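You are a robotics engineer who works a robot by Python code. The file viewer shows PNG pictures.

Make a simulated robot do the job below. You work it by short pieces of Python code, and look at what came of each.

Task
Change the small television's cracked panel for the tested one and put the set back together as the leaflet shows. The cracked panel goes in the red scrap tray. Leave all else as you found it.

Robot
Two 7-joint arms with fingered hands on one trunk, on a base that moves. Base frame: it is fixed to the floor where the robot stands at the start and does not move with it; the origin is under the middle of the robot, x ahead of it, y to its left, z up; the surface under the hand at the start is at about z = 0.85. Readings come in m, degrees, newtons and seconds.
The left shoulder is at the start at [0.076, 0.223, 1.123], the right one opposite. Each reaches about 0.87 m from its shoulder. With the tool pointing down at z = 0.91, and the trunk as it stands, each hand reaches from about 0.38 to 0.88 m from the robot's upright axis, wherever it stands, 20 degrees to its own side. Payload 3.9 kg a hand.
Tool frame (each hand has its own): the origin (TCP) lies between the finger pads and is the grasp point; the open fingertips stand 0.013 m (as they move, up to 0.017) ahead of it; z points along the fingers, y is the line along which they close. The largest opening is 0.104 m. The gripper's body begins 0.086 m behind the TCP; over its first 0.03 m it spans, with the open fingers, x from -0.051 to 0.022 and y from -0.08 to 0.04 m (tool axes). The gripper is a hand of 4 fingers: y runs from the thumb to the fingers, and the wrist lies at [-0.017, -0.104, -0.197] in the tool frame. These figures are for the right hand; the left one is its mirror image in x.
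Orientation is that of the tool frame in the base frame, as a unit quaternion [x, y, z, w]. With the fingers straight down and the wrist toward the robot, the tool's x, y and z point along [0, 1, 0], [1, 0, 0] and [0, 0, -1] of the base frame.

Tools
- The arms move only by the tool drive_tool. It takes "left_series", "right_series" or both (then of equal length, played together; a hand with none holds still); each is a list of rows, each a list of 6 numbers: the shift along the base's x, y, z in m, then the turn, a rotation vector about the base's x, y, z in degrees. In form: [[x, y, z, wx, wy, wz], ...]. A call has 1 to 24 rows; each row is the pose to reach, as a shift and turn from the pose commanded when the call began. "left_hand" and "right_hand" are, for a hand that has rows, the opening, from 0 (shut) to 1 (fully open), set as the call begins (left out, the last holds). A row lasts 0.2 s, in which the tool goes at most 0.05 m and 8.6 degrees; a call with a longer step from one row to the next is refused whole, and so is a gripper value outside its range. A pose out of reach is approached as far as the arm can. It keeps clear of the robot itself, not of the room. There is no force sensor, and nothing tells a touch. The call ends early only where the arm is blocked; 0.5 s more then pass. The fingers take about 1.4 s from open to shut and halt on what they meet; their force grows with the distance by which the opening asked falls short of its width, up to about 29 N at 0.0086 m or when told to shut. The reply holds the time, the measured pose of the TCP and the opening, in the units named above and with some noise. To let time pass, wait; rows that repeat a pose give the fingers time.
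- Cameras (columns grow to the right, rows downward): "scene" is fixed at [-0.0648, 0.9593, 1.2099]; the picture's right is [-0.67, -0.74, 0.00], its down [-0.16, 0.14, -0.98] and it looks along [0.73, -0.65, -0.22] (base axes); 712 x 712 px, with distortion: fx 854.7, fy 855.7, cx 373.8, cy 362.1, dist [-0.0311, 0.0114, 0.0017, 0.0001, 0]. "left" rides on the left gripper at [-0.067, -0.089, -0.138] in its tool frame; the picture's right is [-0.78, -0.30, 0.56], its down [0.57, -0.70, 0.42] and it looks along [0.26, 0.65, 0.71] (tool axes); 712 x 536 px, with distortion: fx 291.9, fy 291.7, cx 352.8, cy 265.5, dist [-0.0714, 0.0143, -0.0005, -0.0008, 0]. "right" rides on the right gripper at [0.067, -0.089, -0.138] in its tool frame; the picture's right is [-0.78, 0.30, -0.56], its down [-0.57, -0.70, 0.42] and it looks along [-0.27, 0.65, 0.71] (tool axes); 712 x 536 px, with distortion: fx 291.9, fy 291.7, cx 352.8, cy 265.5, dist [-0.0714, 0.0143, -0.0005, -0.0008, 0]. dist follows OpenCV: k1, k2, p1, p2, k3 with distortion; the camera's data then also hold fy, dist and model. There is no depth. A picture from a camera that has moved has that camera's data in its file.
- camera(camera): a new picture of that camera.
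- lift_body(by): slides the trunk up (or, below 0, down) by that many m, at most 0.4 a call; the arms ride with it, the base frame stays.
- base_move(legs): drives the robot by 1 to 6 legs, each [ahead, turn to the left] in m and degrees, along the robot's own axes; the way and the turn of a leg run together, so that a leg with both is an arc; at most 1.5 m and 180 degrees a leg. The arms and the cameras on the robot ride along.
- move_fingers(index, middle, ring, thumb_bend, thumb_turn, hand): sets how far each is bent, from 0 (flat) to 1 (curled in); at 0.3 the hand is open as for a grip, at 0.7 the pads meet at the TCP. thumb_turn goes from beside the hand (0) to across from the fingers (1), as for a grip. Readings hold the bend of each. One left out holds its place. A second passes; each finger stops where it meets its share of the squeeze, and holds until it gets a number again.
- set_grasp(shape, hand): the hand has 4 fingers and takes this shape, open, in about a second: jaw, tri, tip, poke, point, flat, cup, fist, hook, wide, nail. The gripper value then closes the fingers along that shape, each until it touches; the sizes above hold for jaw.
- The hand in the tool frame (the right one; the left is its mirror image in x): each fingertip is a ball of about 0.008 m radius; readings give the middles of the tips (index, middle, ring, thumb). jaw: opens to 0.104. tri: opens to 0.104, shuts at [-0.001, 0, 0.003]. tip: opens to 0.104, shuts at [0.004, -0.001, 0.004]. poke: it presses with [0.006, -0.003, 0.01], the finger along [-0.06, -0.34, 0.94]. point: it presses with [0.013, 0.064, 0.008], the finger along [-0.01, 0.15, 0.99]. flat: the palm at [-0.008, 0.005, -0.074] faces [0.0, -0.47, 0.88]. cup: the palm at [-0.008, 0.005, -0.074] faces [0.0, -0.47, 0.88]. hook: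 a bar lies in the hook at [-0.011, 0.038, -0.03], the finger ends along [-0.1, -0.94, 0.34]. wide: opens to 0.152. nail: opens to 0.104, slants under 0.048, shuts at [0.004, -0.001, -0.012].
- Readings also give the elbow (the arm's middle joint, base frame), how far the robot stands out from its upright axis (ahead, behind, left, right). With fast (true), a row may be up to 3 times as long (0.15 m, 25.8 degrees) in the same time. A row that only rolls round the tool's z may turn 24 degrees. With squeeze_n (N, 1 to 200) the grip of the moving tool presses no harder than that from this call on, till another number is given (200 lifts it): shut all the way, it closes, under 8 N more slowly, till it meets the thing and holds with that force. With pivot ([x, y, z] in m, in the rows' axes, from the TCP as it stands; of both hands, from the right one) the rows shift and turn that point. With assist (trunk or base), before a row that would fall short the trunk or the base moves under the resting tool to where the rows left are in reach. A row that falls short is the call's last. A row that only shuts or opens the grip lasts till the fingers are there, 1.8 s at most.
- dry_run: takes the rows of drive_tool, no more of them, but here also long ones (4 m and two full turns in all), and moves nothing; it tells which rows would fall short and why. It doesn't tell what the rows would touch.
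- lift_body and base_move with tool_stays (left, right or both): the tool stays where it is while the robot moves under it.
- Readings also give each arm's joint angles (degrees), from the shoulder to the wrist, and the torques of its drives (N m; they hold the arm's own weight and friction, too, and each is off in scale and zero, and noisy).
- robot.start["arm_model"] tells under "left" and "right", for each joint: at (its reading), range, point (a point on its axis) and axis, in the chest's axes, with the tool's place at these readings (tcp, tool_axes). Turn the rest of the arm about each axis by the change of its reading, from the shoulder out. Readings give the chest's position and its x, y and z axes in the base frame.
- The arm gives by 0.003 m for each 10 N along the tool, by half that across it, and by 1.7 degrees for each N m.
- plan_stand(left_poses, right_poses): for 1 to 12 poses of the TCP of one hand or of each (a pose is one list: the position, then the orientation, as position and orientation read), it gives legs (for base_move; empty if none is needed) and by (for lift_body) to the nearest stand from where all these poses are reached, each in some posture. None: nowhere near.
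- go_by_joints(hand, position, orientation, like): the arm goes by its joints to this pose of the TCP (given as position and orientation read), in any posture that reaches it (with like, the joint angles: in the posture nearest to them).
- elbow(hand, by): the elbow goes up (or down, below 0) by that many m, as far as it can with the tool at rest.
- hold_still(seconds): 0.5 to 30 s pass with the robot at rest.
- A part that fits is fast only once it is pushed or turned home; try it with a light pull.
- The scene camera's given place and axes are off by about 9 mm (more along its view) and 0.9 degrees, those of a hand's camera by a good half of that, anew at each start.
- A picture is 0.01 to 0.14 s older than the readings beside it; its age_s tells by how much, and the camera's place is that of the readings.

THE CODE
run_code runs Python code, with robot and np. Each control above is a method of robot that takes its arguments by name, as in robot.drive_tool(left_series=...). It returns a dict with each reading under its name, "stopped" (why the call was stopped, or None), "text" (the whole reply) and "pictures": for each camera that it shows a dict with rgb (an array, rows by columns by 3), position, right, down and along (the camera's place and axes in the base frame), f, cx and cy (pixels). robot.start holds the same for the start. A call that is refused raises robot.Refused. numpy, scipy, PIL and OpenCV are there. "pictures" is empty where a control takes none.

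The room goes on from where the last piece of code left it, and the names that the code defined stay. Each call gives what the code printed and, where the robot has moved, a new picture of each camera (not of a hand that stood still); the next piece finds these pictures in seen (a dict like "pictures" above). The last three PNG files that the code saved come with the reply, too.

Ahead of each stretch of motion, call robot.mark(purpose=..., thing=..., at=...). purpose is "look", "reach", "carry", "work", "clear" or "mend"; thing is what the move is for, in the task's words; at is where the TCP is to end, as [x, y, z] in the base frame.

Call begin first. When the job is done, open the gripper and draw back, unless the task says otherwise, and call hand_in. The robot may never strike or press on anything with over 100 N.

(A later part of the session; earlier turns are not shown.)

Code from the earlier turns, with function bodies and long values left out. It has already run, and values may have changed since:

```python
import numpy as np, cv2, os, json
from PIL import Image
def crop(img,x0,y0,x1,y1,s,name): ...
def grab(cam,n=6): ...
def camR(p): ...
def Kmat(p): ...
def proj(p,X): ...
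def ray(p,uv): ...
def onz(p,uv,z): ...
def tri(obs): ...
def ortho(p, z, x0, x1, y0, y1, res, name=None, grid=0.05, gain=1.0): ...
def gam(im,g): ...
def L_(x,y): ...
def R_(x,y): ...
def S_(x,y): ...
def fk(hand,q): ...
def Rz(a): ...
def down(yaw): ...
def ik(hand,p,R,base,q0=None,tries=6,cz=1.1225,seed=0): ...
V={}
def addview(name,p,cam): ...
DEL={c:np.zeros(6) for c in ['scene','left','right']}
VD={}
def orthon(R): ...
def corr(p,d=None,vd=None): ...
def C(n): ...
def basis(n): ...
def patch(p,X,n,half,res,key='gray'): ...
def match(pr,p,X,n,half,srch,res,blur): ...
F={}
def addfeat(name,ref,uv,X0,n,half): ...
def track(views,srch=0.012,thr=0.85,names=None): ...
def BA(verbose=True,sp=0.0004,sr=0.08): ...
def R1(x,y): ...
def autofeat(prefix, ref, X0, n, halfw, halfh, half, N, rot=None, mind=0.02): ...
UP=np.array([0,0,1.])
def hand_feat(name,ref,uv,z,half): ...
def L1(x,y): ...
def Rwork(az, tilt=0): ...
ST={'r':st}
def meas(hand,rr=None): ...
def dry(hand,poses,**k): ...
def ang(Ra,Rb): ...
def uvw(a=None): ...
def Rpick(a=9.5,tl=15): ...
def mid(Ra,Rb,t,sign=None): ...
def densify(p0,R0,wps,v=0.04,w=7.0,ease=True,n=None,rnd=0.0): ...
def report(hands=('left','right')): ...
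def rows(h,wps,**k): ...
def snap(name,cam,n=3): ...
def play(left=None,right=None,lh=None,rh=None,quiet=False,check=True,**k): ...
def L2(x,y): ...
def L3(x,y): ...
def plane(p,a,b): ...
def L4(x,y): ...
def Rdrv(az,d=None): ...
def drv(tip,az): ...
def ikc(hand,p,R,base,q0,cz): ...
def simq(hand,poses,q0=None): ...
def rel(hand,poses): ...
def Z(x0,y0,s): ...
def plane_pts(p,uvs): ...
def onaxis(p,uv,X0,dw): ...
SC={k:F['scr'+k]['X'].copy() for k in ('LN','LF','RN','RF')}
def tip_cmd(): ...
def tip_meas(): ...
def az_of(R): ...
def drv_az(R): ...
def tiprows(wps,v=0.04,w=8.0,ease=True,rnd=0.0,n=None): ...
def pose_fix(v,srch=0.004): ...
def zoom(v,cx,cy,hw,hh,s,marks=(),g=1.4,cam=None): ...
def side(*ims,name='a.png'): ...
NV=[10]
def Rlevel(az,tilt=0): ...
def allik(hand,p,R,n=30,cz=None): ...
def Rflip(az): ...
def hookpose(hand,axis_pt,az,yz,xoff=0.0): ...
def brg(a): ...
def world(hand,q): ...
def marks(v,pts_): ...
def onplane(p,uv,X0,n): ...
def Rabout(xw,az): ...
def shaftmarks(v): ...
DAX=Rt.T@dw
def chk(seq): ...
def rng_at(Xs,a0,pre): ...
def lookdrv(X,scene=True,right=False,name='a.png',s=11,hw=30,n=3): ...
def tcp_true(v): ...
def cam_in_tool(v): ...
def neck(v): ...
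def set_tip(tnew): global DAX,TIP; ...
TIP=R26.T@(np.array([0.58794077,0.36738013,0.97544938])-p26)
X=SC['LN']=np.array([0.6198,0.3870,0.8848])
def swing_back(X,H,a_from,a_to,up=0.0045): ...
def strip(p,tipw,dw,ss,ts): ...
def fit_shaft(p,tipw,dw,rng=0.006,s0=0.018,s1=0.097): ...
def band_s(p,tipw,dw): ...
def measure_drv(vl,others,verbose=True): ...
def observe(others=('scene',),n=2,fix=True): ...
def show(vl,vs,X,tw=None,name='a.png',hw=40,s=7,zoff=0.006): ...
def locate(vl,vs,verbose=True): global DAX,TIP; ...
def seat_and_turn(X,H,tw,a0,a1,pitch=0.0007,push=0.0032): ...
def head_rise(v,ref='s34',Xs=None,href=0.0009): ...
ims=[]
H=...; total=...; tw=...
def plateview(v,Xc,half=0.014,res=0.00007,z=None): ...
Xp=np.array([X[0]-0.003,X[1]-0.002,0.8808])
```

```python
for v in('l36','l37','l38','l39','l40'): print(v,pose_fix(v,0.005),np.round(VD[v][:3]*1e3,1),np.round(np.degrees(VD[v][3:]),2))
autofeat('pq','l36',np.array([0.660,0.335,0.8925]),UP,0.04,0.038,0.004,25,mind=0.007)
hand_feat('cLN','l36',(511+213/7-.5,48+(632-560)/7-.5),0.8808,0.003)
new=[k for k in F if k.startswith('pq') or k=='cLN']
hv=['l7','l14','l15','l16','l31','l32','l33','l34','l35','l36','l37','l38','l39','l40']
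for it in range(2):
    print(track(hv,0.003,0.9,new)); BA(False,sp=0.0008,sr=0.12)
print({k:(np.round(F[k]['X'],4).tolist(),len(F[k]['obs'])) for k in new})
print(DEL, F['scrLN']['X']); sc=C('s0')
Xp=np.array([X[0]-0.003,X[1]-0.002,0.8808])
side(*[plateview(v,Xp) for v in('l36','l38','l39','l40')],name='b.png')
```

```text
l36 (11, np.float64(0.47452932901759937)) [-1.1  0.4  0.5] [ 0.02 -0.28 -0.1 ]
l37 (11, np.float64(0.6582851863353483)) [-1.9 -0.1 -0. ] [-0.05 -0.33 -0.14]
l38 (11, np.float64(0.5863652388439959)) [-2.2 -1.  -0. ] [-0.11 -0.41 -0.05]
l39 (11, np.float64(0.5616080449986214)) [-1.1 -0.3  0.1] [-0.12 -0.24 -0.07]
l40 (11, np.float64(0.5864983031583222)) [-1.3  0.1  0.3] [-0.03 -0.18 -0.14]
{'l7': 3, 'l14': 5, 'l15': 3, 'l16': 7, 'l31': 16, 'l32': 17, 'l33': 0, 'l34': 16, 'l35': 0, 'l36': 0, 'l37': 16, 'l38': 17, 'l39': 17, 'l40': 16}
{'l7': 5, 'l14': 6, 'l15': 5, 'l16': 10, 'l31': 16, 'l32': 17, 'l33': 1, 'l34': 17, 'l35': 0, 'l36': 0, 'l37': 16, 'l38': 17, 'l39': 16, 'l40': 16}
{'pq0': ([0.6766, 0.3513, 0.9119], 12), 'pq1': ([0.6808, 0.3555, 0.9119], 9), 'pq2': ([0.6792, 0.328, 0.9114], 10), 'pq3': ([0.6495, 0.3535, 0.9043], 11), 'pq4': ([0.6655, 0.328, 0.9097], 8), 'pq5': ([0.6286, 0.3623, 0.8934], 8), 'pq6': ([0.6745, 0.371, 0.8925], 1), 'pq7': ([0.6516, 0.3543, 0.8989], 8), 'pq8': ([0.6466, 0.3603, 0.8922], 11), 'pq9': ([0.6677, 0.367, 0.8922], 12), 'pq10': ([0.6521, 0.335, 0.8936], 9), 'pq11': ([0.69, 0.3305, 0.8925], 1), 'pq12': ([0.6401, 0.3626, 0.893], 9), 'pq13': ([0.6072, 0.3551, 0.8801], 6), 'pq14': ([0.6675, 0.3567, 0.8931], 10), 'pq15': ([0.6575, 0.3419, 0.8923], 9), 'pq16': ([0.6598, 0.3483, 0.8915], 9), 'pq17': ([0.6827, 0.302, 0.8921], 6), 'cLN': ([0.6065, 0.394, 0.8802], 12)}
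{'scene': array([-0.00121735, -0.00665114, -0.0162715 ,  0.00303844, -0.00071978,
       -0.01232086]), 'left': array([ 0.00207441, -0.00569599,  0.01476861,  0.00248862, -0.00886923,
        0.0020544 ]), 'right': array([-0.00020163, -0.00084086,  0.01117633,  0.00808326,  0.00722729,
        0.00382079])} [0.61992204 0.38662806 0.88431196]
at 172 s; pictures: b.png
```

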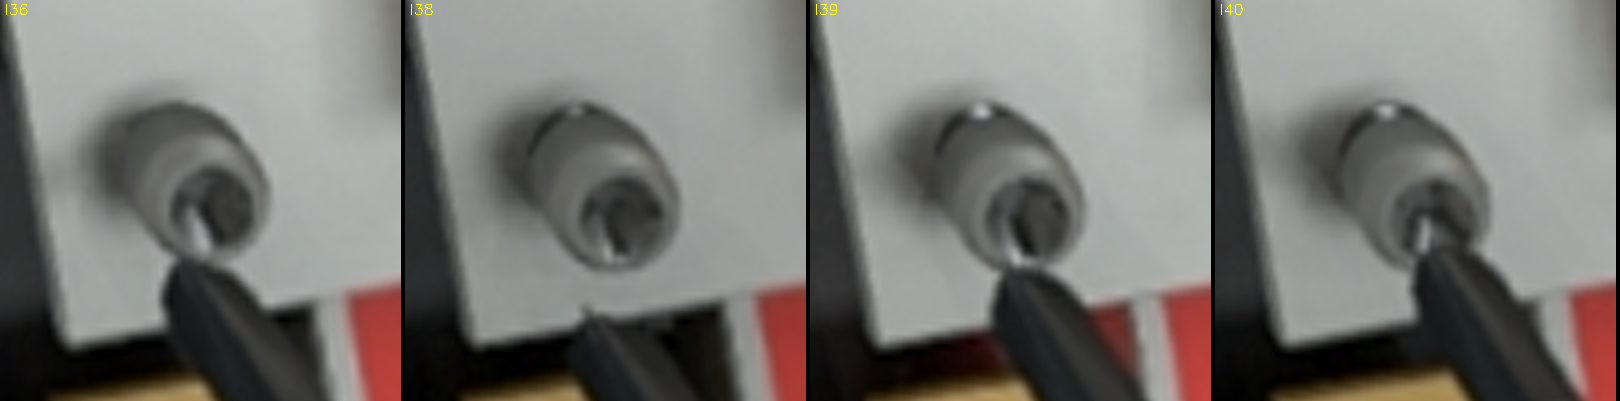

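```python
def pv2uv(v,Xc,px,half=0.014,res=0.00007):
    e1,e2=basis(UP); k=int(round(half/res)); return proj(C(v),Xc+e1*(px[0]-k)*res+e2*(px[1]-k)*res)
X=SC['LN']=np.array([0.6199,0.3868,0.8845])
for v,px in (('l36',(212,208)),('l38',(218,217)),('l39',(220,218)),('l40',(221,217))):
    uv=pv2uv(v,Xp,px); Pz=onaxis(C(v),uv,X,UP); print(v,round((Pz[2]-X[2])*1e3,2),np.round(proj(C(v),Pz)-uv,1))
def observe(others=('scene',),n=2):
    NV[0]+=1; k=NV[0]; vl='l%d'%k; snap(vl,'left',n); vs=[]; f=pose_fix(vl,0.004)
    if f[0]<6: print('few features',vl,f)
    for c in others:
        v=c[0]+str(k); snap(v,c,n); vs.append(v)
        if c=='right': pose_fix(v)
    return vl,vs
tw=locate('l40',['s40']); print(np.round((tw-X)*1e3,1))
def seat(X,H,tw,a0,push=0.0032):
    off=(tip_cmd()-tw)*[0.9,0.9,0]; zt=max(H+0.002,tip_cmd()[2]-X[2]-0.001)
    play(tiprows([(X+off+[0,0,zt],a0,0.003),(X+off+[0,0,H-push],a0,0.003)],ease=False),quiet=True); return off
H=0.0022; off=seat(X,H,tw,-95); vl,vs=observe(); tw2=measure_drv(vl,vs)[0]; print('seated',np.round((tw2-X)*1e3,1)); show(vl,vs,X,tw2)
```

```text
l36 1.5 [-0.1 -0.1]
l38 2.36 [-0.2 -0.3]
l39 2.59 [-0.3 -0.5]
l40 2.5 [-0.5 -0.8]
l40 q [5.1 3.3] R [0.003, 0.00285] band 0.1266 tip in hand [-0.1505  0.0355 -0.0392] dir [-0.947  0.242  0.209]
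[2.  2.4 7.9]
l41 q [4.7 2.5] R [0.003, 0.003] band 0.1267 tip in hand [-0.1503  0.0348 -0.0391] dir [-0.95   0.234  0.208]
seated [1.  0.8 1.1]
at 173 s; pictures: scene, left, a.png
```

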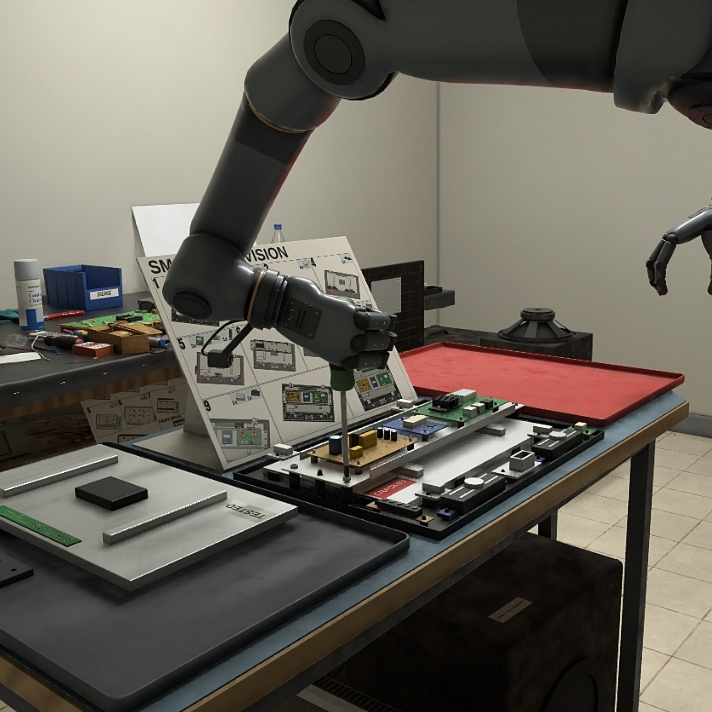

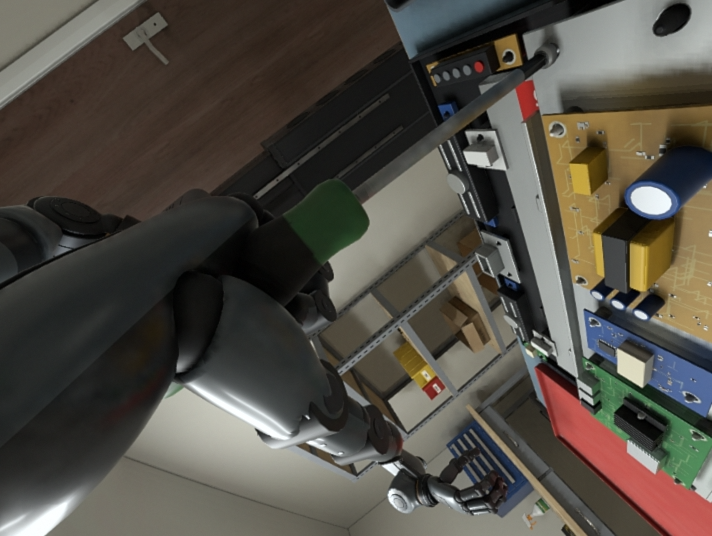

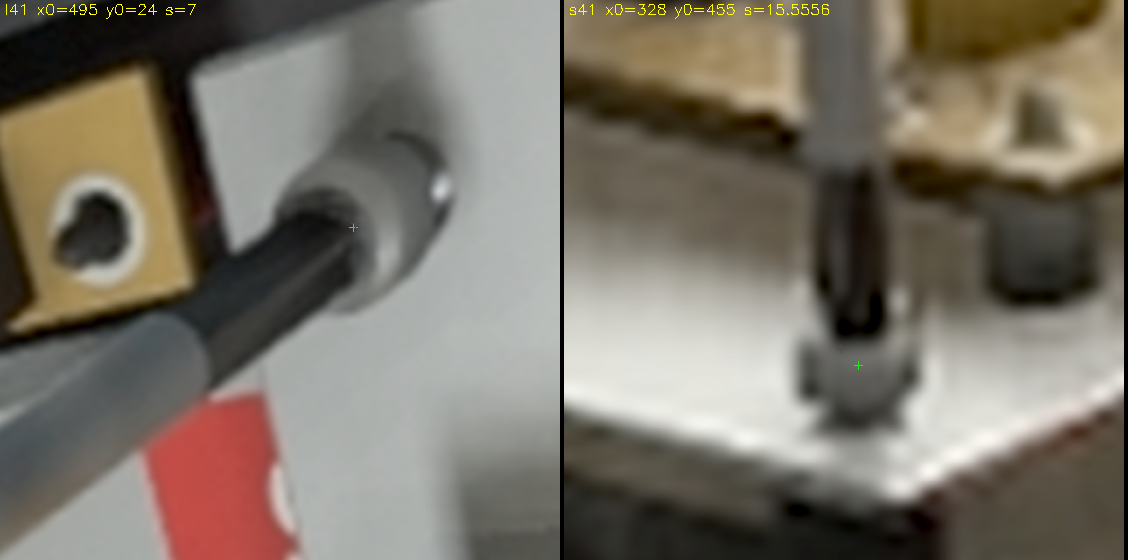

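```python
def turn(X,H,off,a0,a1,pitch=0.0006,push=0.0032):
    s_=np.sign(a1-a0); dH=pitch*(a1-a0)/360
    play(tiprows([(X+off*0.3+[0,0,H-push],a0+s_*30),(X+[0,0,H+dH-push+0.0004],a1)],w=8.3),quiet=True); return H+dH
H=turn(X,H,off,-95,175); total+=270; print(ST['r']['left_bend'],ST['r']['left_fingertips'])
vl,vs=observe()
def bitview(v):
    pt,Rt=tcp_true(v); p=C(v); tw_,dw_=pt+Rt@TIP,Rt@DAX
    nn,c,q,(a,b,R)=fit_shaft(p,tw_,dw_,0.007) if abs(1)else None
    ss=np.arange(-0.005,0.022,0.00006); ts=np.arange(-0.005,0.005,0.00006)
    Pm=tw_-dw_*0.05; n=np.cross(dw_,Pm-p['position']); n/=np.linalg.norm(n)
    im,_=strip(p,tw_+n*(a+(a-b)*0.018/0.079),dw_,ss,ts); im=gam(np.clip(im,0,255),2.2)[::-1].copy(); cv2.putText(im,v,(4,14),0,0.5,(255,255,0),1); return im
side(*[bitview(v) for v in('l32','l33','l35','l36','l37','l38','l39','l40','l41',vl)],name='b.png')
side(zoom('s33',345,325,40,40,6,g=2),zoom('s35',345,325,40,40,6,g=2),zoom(vs[0],345,325,40,40,6,g=2),name='c.png')
show(vl,vs,X)
```

```text
[0.98, 1.0, 1.0, 0.36, 0.98] [[-0.0081, -0.0068, -0.0534], [0.0116, -0.0084, -0.0547], [0.0301, -0.0092, -0.0608], [0.0001, -0.0532, 0.003]]
few features l42 (0, None)
at 181 s; pictures: scene, left, b.png, c.png, a.png
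```

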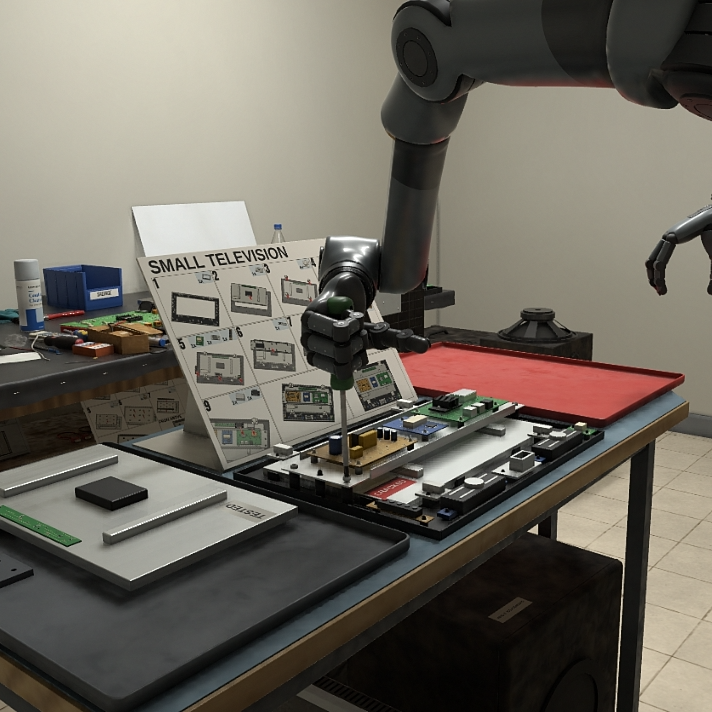

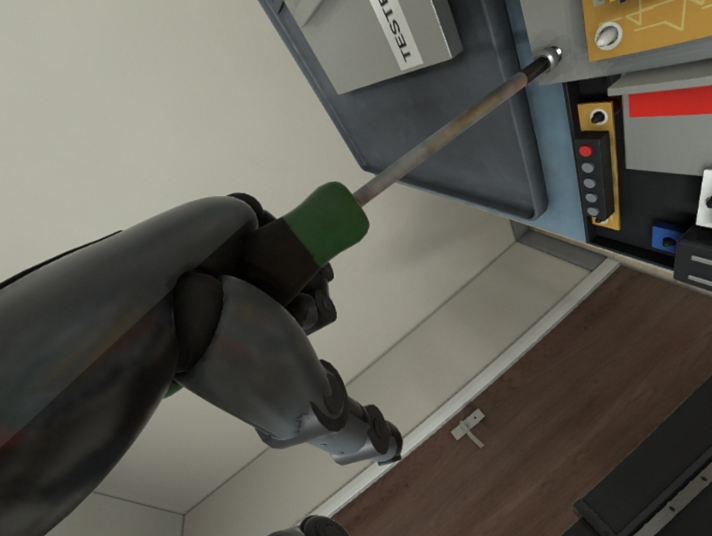

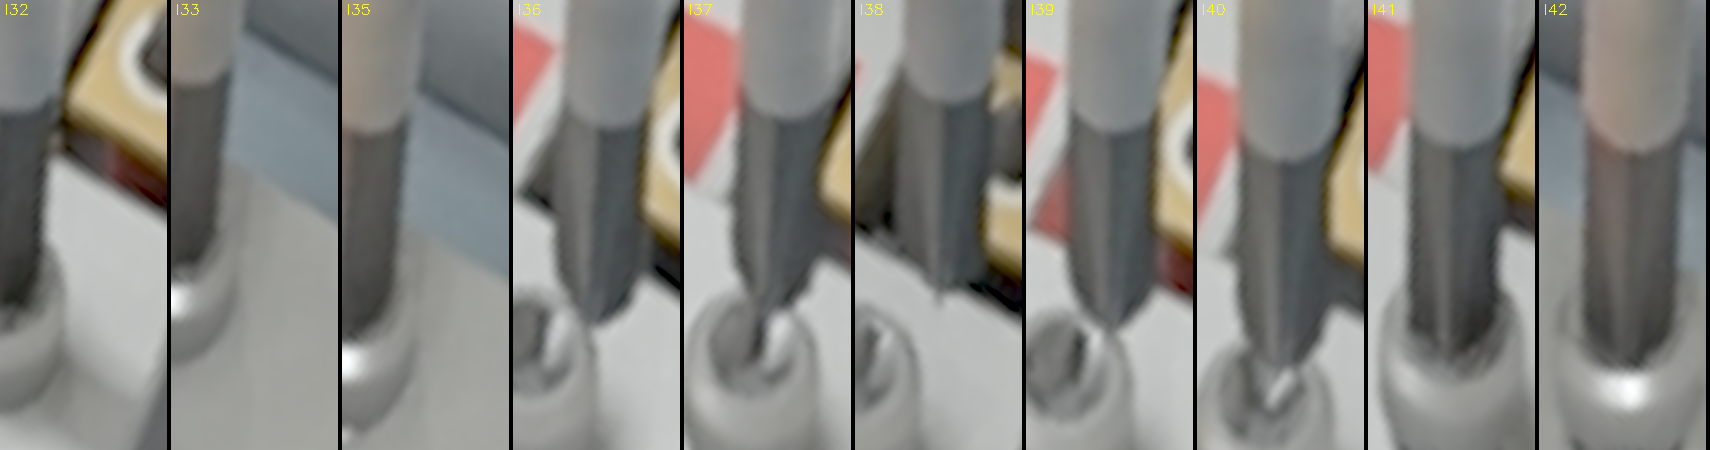

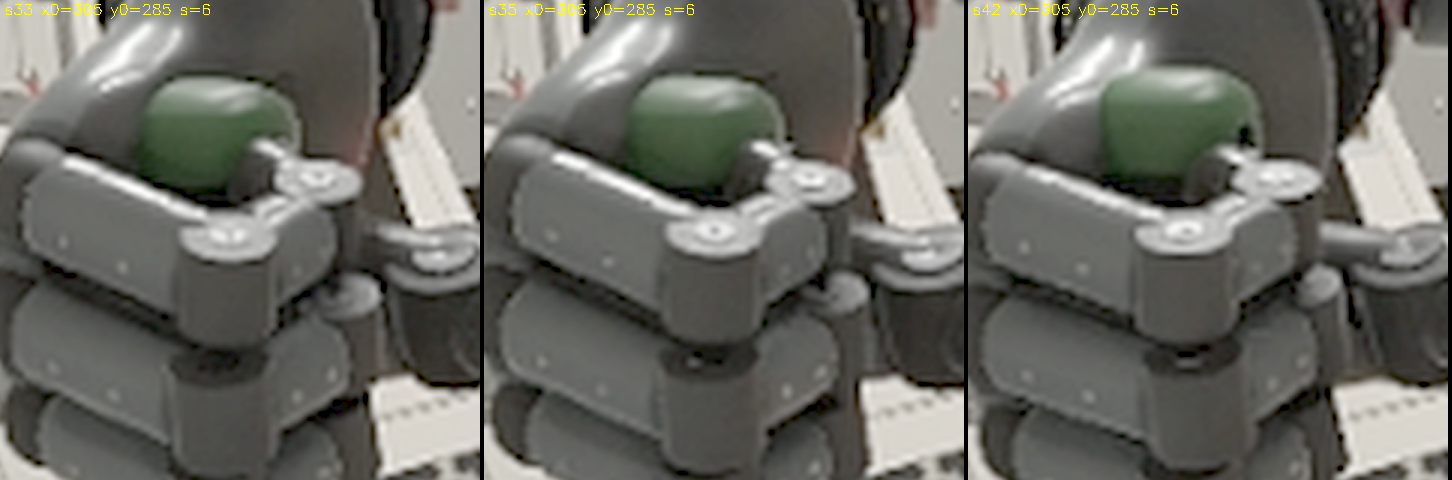

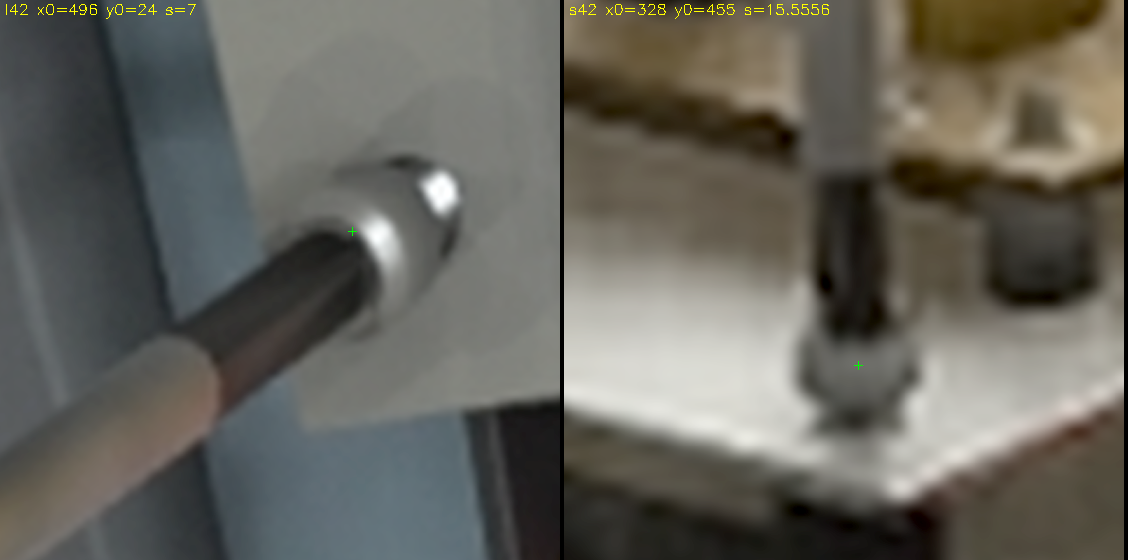

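```python
play(tiprows([(X+[0,0,0.016],175,0.004)]),quiet=True)
vl,vs=observe(n=4); show(vl,vs,X,name='a.png',hw=45)
side(*[zoom(v,346,477,7,9,18,g=1.0) for v in('s0','s37','s38','s39','s40','s41','s42',vs[0])],name='b.png')
```

```text
few features l43 (0, None)
at 182 s; pictures: scene, left, a.png
```

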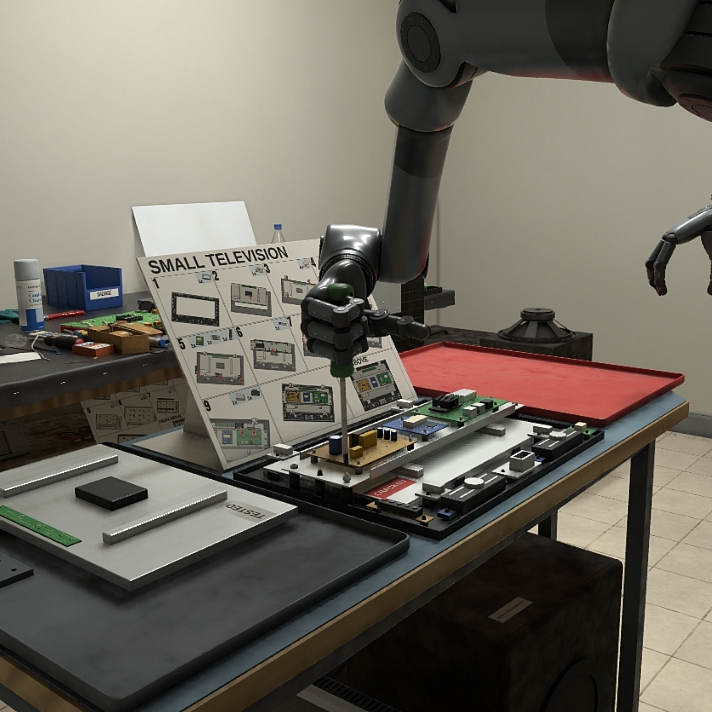

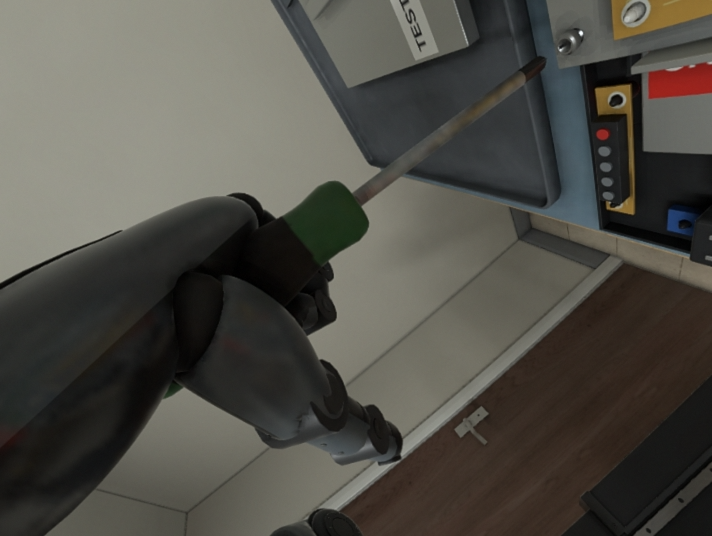

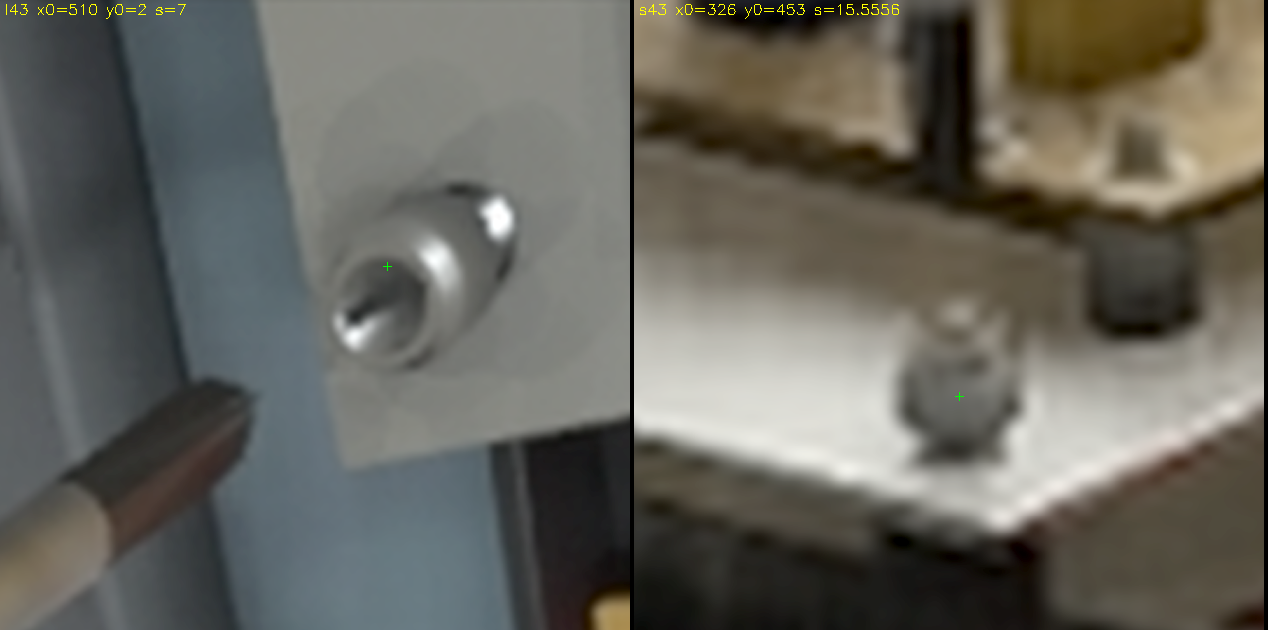

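```python
def zoomN(v,cx,cy,hw,hh,s):
    im=V[v]['rgb'][cy-hh:cy+hh,cx-hw:cx+hw]; o=cv2.resize(im,None,fx=s,fy=s,interpolation=cv2.INTER_NEAREST); cv2.putText(o,v,(4,14),0,0.5,(255,255,0),1); return o
vs_=('s0','s34','s37','s38','s39','s40','s43')
Image.fromarray(np.vstack([np.hstack([zoom(v,346,477,7,9,16,g=1.0) for v in vs_]),np.hstack([zoomN(v,346,477,7,9,16) for v in vs_])])).save('d.png')
for v in('s0','s38','s39','s40','s43'): print(v); print(np.round(V[v]['gray'][472:485,341:352]).astype(int))
```

```text
s0
[[ 88  82  76  71  68  62  62  63  59  57  57]
 [122 119 110 102 100  92  84  78  73  70  64]
 [146 146 139 133 128 120 111 107  96  89  82]
 [166 164 161 155 133 124 113 129 126 111 115]
 [183 182 178 162 147 137 126 130 147 116 143]
 [198 200 191 160 134 119  98 112 150 136 167]
 [211 215 170 102  56  80  52  71 119 117 157]
 [224 214  76  95 126 132 110 124  97  72 199]
 [221 199  58  61  71  73  75  72  54  54 220]
 [219 196  52  40  46  40  41  39  34  67 223]
 [220 208 120  70  66  34  32  69  93 161 223]
 [228 228 209 174 172 154 149 180 199 219 219]
 [150 206 226 218 217 211 207 209 208 210 222]]
s38
[[ 88  83  80   7   9  12   6  46  60  55  55]
 [120 117 127  37   1   6   8  70  64  52  53]
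 [147 146 155 169  32  12  61 115 111  75  74]
 [164 163 154 179 156  99 107 119 108  78 106]
 [183 179 148 113  86  78  51  63  94  89 138]
 [203 184  82  79  90  92  84  83  94  92 162]
 [215 172  57  56  69  70  72  84  83  73 182]
 [222 176  50  48  53  56  57  62  58  68 199]
 [215 191  69  36  46  49  50  52  49 120 209]
 [211 214 183  38  32  29  29  44  60 203 208]
 [210 206 164  74  53  44  52  89  97 197 210]
 [219 206 186 160 142 144 141 169 198 199 206]
 [142 178 194 180 189 178 164 173 201 198 210]]
s39
[[ 91  74  18   2   9  39  68  62  58  51  54]
 [121 138 120  21  66  66  65  63 105  52  56]
 [145 156 179 155 124  69  63  65 136  58  75]
 [165 157 165 151 100  80  73  78  92  68 108]
 [185 170 135 119  61  63  51  81 112  97 133]
 [202 166  71  83  58  59  77  90 101  76 155]
 [214 167  54  58  63  61  73  70  62  51 188]
 [222 196  54  49  56  57  55  54  42  48 194]
 [214 189  68  36  47  49  47  41  41 154 207]
 [209 212 192  39  32  28  28  35  58 206 209]
 [209 206 174  79  50  40  54  87 100 193 209]
 [216 206 188 164 135 127 134 165 199 199 207]
 [142 176 199 188 176 156 158 172 197 196 210]]
s40
[[ 94  92  56  51  69  70  66  62  60  54  56]
 [124 131 138 137  78  64  62  61 105  55  55]
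 [145 149 140 135  77  66  65  65 134  59  73]
 [166 156 136 118  96  84  86  79  90  68 109]
 [185 171 111  92  95  39  44  71 110  98 132]
 [200 165  68  65  91  76  82  93 105  87 154]
 [215 168  61  59  69  72  78  79  71  66 186]
 [221 173  51  52  60  61  63  63  52  60 192]
 [212 184  66  53  47  52  52  49  59 156 206]
 [205 203 182 105  32  30  33  35  89 207 208]
 [205 200 165  78  44  44  54  83  98 193 209]
 [213 201 180 162 133 139 141 163 197 200 207]
 [141 173 191 182 174 166 168 170 197 196 211]]
s43
[[ 85  78  74  72  77  97  98  71  58  54  55]
 [110 108 112  78  82 111 110  73  83  56  56]
 [139 138 124 101  75  64  75 108  94  57  74]
 [154 150 121  91  86  81  82  94  95  68 100]
 [174 167 103  78  67  67  54  63 104  97 124]
 [189 157  70  70  65  73  76  91  97  92 145]
 [204 161  65  64  71  74  77  81  78  77 176]
 [211 164  52  53  67  68  69  71  60  68 184]
 [203 193 116  55  53  56  58  56  64 176 198]
 [200 197 190 102  43  29  34  48  95 199 196]
 [202 195 157  71  47  42  51  80  99 187 198]
 [208 196 168 150 127 129 127 151 183 194 195]
 [137 168 183 168 155 157 151 160 185 189 198]]
at 182 s; pictures: d.png
```

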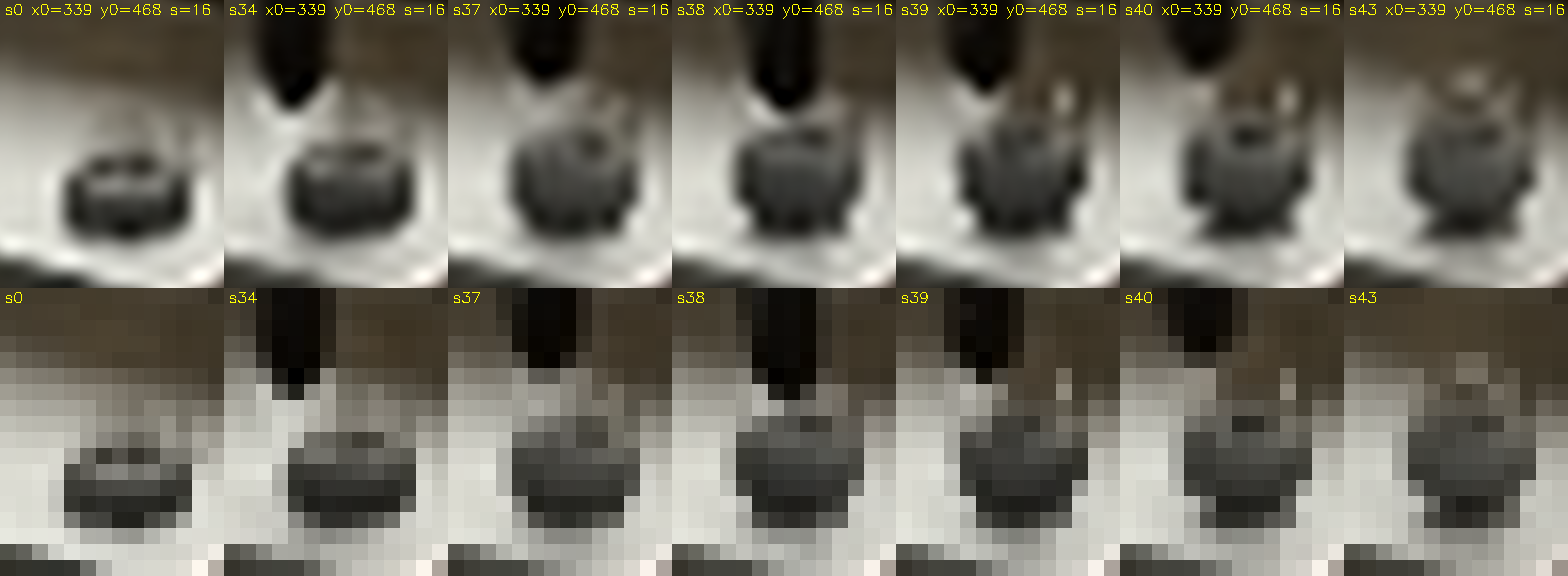

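```python
def elev(v,X0,w=0.007,z0=-0.009,z1=0.009,res=0.00004):
    """view rectified on the upright plane through the screw's axis, facing the camera"""
    p=C(v); h=X0-p['position']; h[2]=0; h/=np.linalg.norm(h); n=np.cross(h,UP)
    ts=np.arange(-w,w,res); zs=np.arange(z1,z0,-res); G=X0+n*ts[None,:,None]+UP*zs[:,None,None]; uv=proj(p,G).astype(np.float32)
    im=gam(cv2.remap(p['rgb'],uv[...,0],uv[...,1],cv2.INTER_CUBIC),1.3).copy()
    for mm in range(int(z0*1e3)+1,int(z1*1e3)):
        y=int((z1-mm*1e-3)/res); cv2.line(im,(0,y),(8,y),(255,255,0),1); cv2.putText(im,str(mm),(10,y+4),0,0.35,(255,255,0),1)
    d=X0-p['position']; cv2.putText(im,'%s el %.1f'%(v,np.degrees(np.arctan2(-d[2],np.hypot(d[0],d[1])))),(40,14),0,0.45,(255,0,0),1); return im
def reg_point(v,uv,Xk):
    """nudge the view sideways so that the known point Xk falls on pixel uv"""
    for _ in range(3):
        p=C(v); d=ray(p,uv)[0]; e=(Xk-p['position']); e=e-d*(e@d); VD[v]=VD.get(v,np.zeros(6))+np.r_[camR(p)@e,0,0,0]
cL=F['cLN']['X']
reg_point('l43',Z(510,2,7)(343,468),cL); reg_point('l42',Z(496,24,7)(303,432),cL)
side(*[elev(v,X,z0=-0.010) for v in('l36','l38','l39','l40','l43')],name='e.png')
```

```text
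at 182 s; pictures: e.png
```

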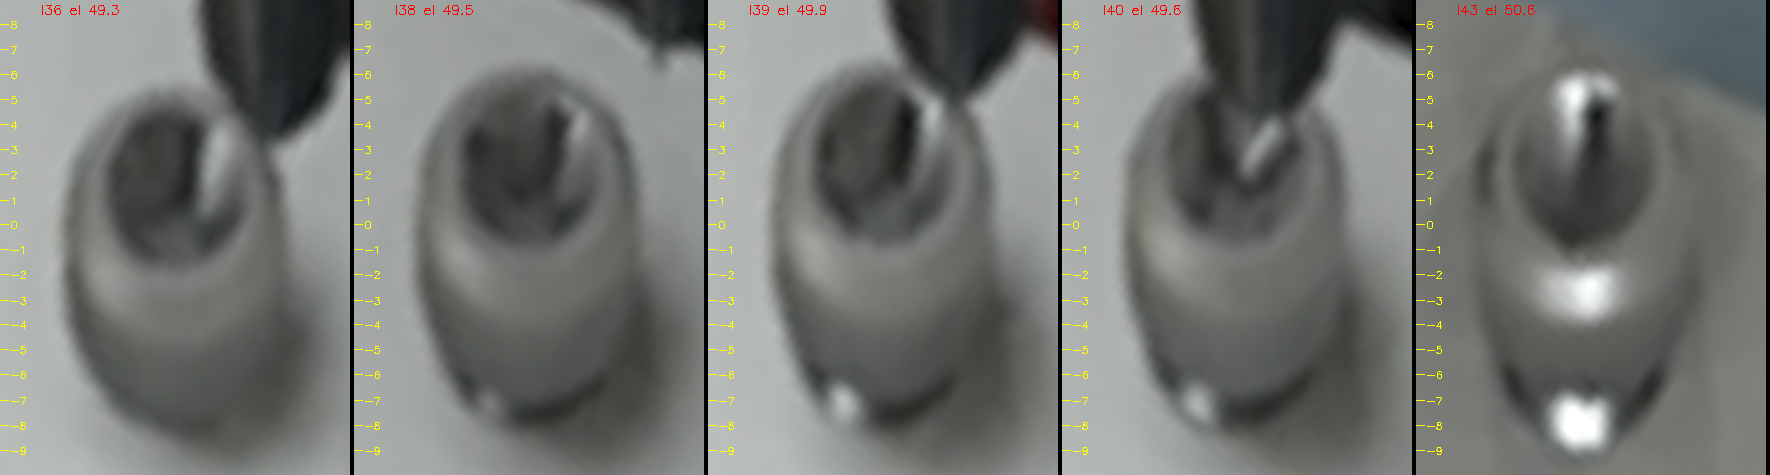

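```python
play(tiprows([(X+[0,0,0.014],100),(X+[0,0,0.012],-60),(X+[0,0,0.010],-95)],w=8.3),quiet=True)
vl,vs=observe(n=4); tw=locate(vl,vs); print(np.round((tw-X)*1e3,1),neck(vl))
side(*[elev(v,X,z0=-0.010) for v in('l36','l38','l39','l40',vl)],name='e.png')
```

```text
l44 q [4.7 3.1] R [0.003, 0.00285] band 0.1275 tip in hand [-0.1497  0.0337 -0.039 ] dir [-0.95   0.231  0.211]
[ 3.1  0.6 10.9] ([327.62, 221.38], 4159)
at 190 s; pictures: scene, left, e.png
```

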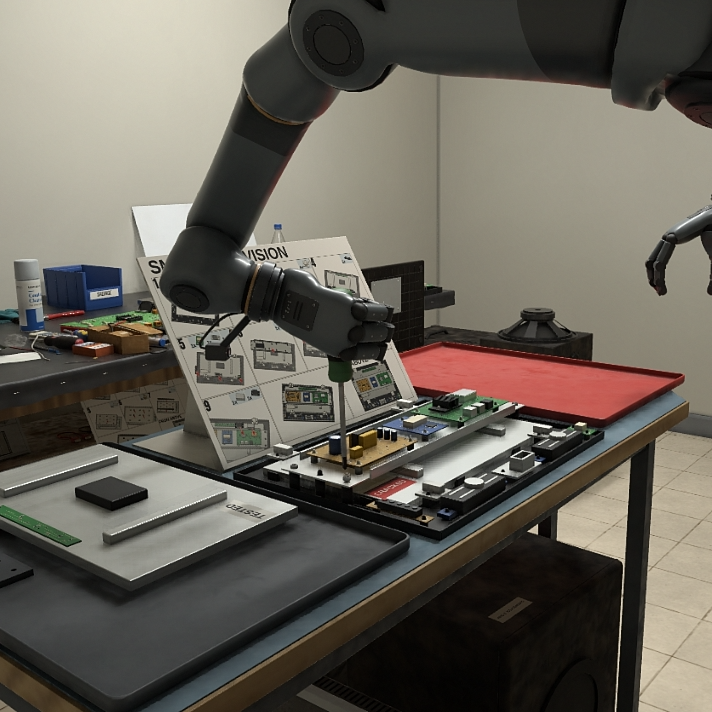

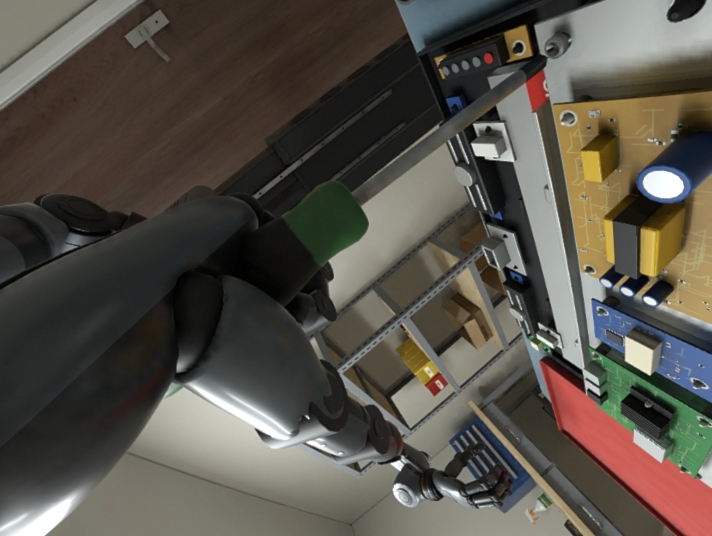

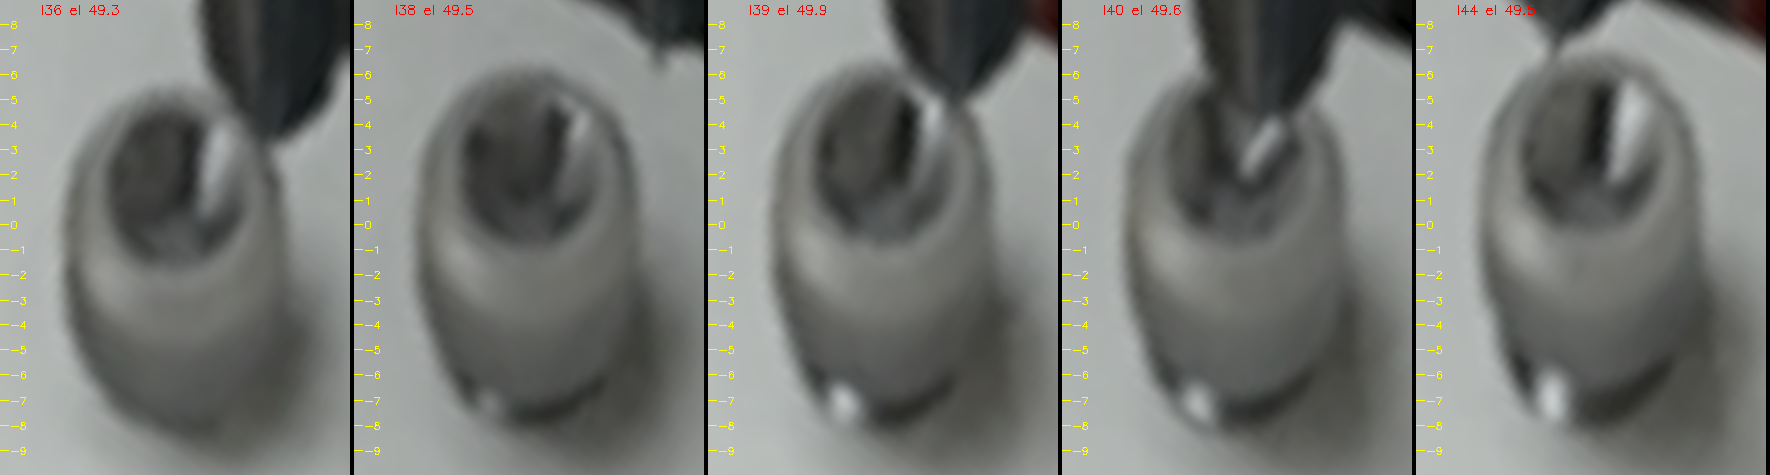

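```python
def elevg(v,X0,w,z0,z1,res=0.00005):
    p=C(v); h=X0-p['position']; h[2]=0; h/=np.linalg.norm(h); n=np.cross(h,UP)
    ts=np.arange(-w,w+res/2,res); zs=np.arange(z1,z0-res/2,-res); G=X0+n*ts[None,:,None]+UP*zs[:,None,None]; uv=proj(p,G).astype(np.float32)
    return cv2.remap(p['gray'],uv[...,0],uv[...,1],cv2.INTER_CUBIC)
def head_h(v,X0,Hg,T=None,span=0.0025):
    T=HEADT if T is None else T
    I=elevg(v,X0+[0,0,Hg],0.005+0.0015,-0.0075-span,-0.002+span); M=cv2.matchTemplate(I,T,cv2.TM_CCOEFF_NORMED); _,mx,_,(i,j)=cv2.minMaxLoc(M)
    return Hg+span-j*0.00005,(i*0.00005-0.0015),mx
HEADT=elevg('l44',X+[0,0,0.003],0.005,-0.0075,-0.002)
for v in('l36','l37','l38','l39','l40','l44'): print(v,np.round(np.array(head_h(v,X,0.0025))*[1e3,1e3,1],2))
H=0.003; ims=[]
def cycle(X,H,tw,a0,a1,others=('scene',),pitch=0.0007,push=0.004,T=None):
    Hx=seat_and_turn(X,H,tw,a0,a1,pitch=pitch,push=push)
    swing_back(X,Hx,a1,a0,up=0.006); vl,vs=observe(others); tw=locate(vl,vs,False); h,lat,q=head_h(vl,X,Hx,T)
    print(vl,'H %.2f (expected %.2f) side %.2f q %.2f'%(h*1e3,Hx*1e3,lat*1e3,q),'tip-X',np.round((tw-X)*1e3,1),'TIP',np.round(TIP,4),ST['r']['left_bend'][:3],'t',ST['r']['time_s'])
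    return h,q,tw,vl,vs
for i in range(4):
    h,q,tw,vl,vs=cycle(X,H,tw,-95,175); total+=270; ims.append(elev(vl,X+[0,0,0.002],z0=-0.011,z1=0.011,res=0.00005)); ok=q>0.85 and h-H>0.00015 and h-H<0.0009
    if q>0.85: H=h
    if not ok: break
side(*ims,name='e.png')
```

```text
l36 [1.6  0.1  0.97]
l37 [2.   0.   0.98]
l38 [2.3  0.   0.98]
l39 [2.55 0.05 0.99]
l40 [2.6  0.   0.98]
l44 [3. 0. 1.]
l45 H 3.27 (expected 3.52) side 0.05 q 0.99 tip-X [3.6 0.2 9.1] TIP [-0.1498  0.0296 -0.0401] [0.98, 1.0, 1.0] t 208.3
l46 H 3.45 (expected 3.80) side -0.35 q 0.97 tip-X [ 6.1  2.3 10.9] TIP [-0.1504  0.0243 -0.043 ] [0.98, 1.0, 1.0] t 226.9
l47 H 2.17 (expected 3.98) side 0.55 q 0.66 tip-X [7.5 6.4 9.9] TIP [-0.1507  0.0198 -0.0473] [0.98, 1.0, 1.0] t 244.5
at 245 s; pictures: scene, left, e.png
```

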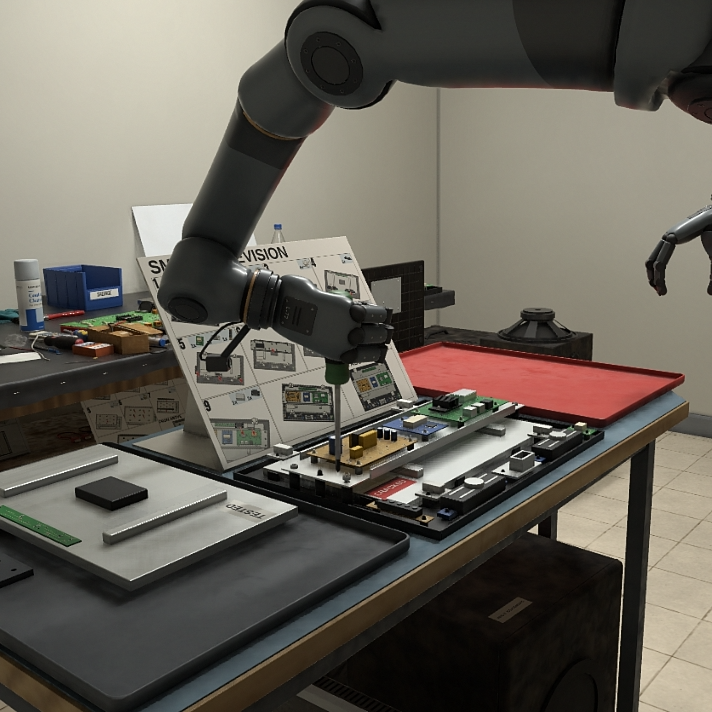

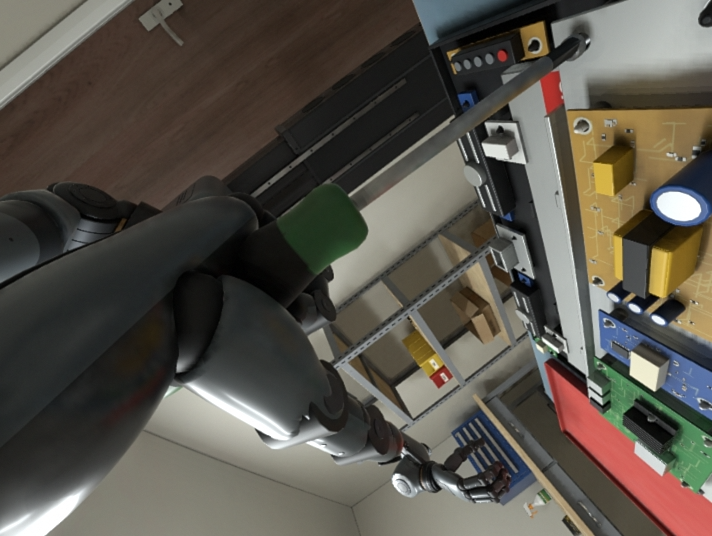

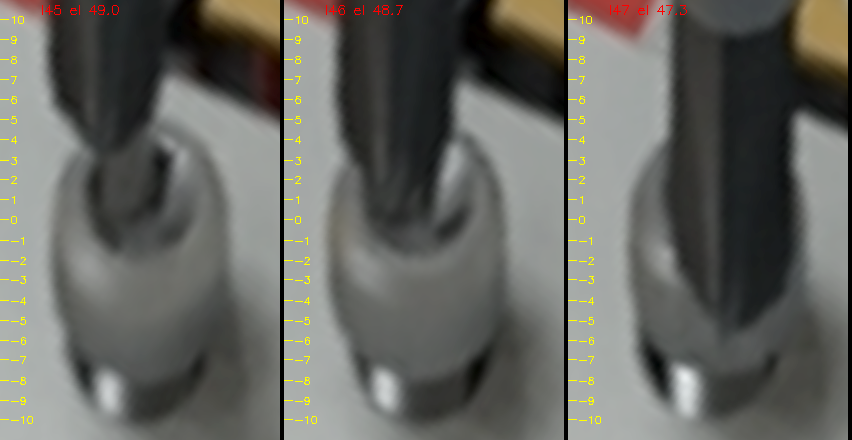

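```python
for k in (26,31,34,36,38,40,44,45,46,47):
    v='l%d'%k; pt,Rt=tcp_true(v)
    T0={26:(-0.1515,0.031,-0.024),31:(-0.151,0.0335,-0.0245),34:(-0.1523,0.0304,-0.027),36:(-0.152,0.0336,-0.0288),38:(-0.1513,0.037,-0.034),40:(-0.1505,0.0355,-0.039),44:(-0.1497,0.0337,-0.039),45:(-0.1498,0.0296,-0.040),46:(-0.1504,0.0243,-0.043),47:(-0.1507,0.0198,-0.0473)}[k]
    keep=(TIP.copy(),DAX.copy()); set_tip(T0); tw_,dw_,th,dh,Q,sb=measure_drv(v,['s%d'%k],False); TIP,DAX=keep
    print(v,np.round(dh,3),[np.round(th-dh*s_,4).tolist() for s_ in(0.125,0.15,0.19)],neck(v)[0])
print(ST['r']['left_fingertips'],TIP,DAX)
side(zoom('l31',270,290,120,120,3,g=2.4),zoom('l47',270,290,120,120,3,g=2.4),name='a.png')
side(zoom('s31',345,340,60,60,6,g=2.2),zoom('s47',345,340,60,60,6,g=2.2),name='b.png')
```

```text
l26 [-0.938  0.215  0.272] [[-0.0339, 0.0042, -0.0582], [-0.0104, -0.0012, -0.065], [0.0271, -0.0098, -0.0759]] [345.48, 229.84]
l31 [-0.933  0.23   0.278] [[-0.0344, 0.0048, -0.0594], [-0.0111, -0.001, -0.0663], [0.0263, -0.0102, -0.0774]] [343.94, 226.63]
l34 [-0.944  0.202  0.26 ] [[-0.0337, 0.0057, -0.0595], [-0.0101, 0.0007, -0.066], [0.0276, -0.0074, -0.0764]] [342.23, 225.35]
l36 [-0.944  0.213  0.253] [[-0.0337, 0.0068, -0.0607], [-0.0101, 0.0015, -0.067], [0.0277, -0.0071, -0.0771]] [339.21, 222.01]
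l38 [-0.937  0.253  0.24 ] [[-0.0335, 0.0062, -0.0638], [-0.0101, -0.0001, -0.0698], [0.0274, -0.0102, -0.0794]] [333.73, 218.38]
l40 [-0.948  0.241  0.209] [[-0.032, 0.0053, -0.0654], [-0.0083, -0.0007, -0.0706], [0.0296, -0.0104, -0.079]] [329.32, 219.03]
l44 [-0.95   0.231  0.211] [[-0.031, 0.0048, -0.0654], [-0.0073, -0.001, -0.0707], [0.0307, -0.0102, -0.0791]] [327.62, 221.38]
l45 [-0.957  0.206  0.204] [[-0.0302, 0.0038, -0.0656], [-0.0063, -0.0013, -0.0707], [0.032, -0.0096, -0.0788]] [327.26, 223.95]
l46 [-0.964  0.182  0.192] [[-0.0299, 0.0017, -0.0669], [-0.0058, -0.0029, -0.0717], [0.0328, -0.0102, -0.0794]] [326.47, 226.06]
l47 [-0.973  0.158  0.169] [[-0.0291, 0.0001, -0.0684], [-0.0048, -0.0038, -0.0727], [0.0341, -0.0101, -0.0794]] [325.11, 227.35]
[[-0.0078, -0.008, -0.0528], [0.0115, -0.009, -0.0563], [0.0298, -0.0077, -0.0611], [-0.0002, -0.0534, 0.0029]] [-0.15071007  0.01976565 -0.04730854] [-0.97735216  0.15516149  0.14390158]
at 245 s; pictures: a.png, b.png
```

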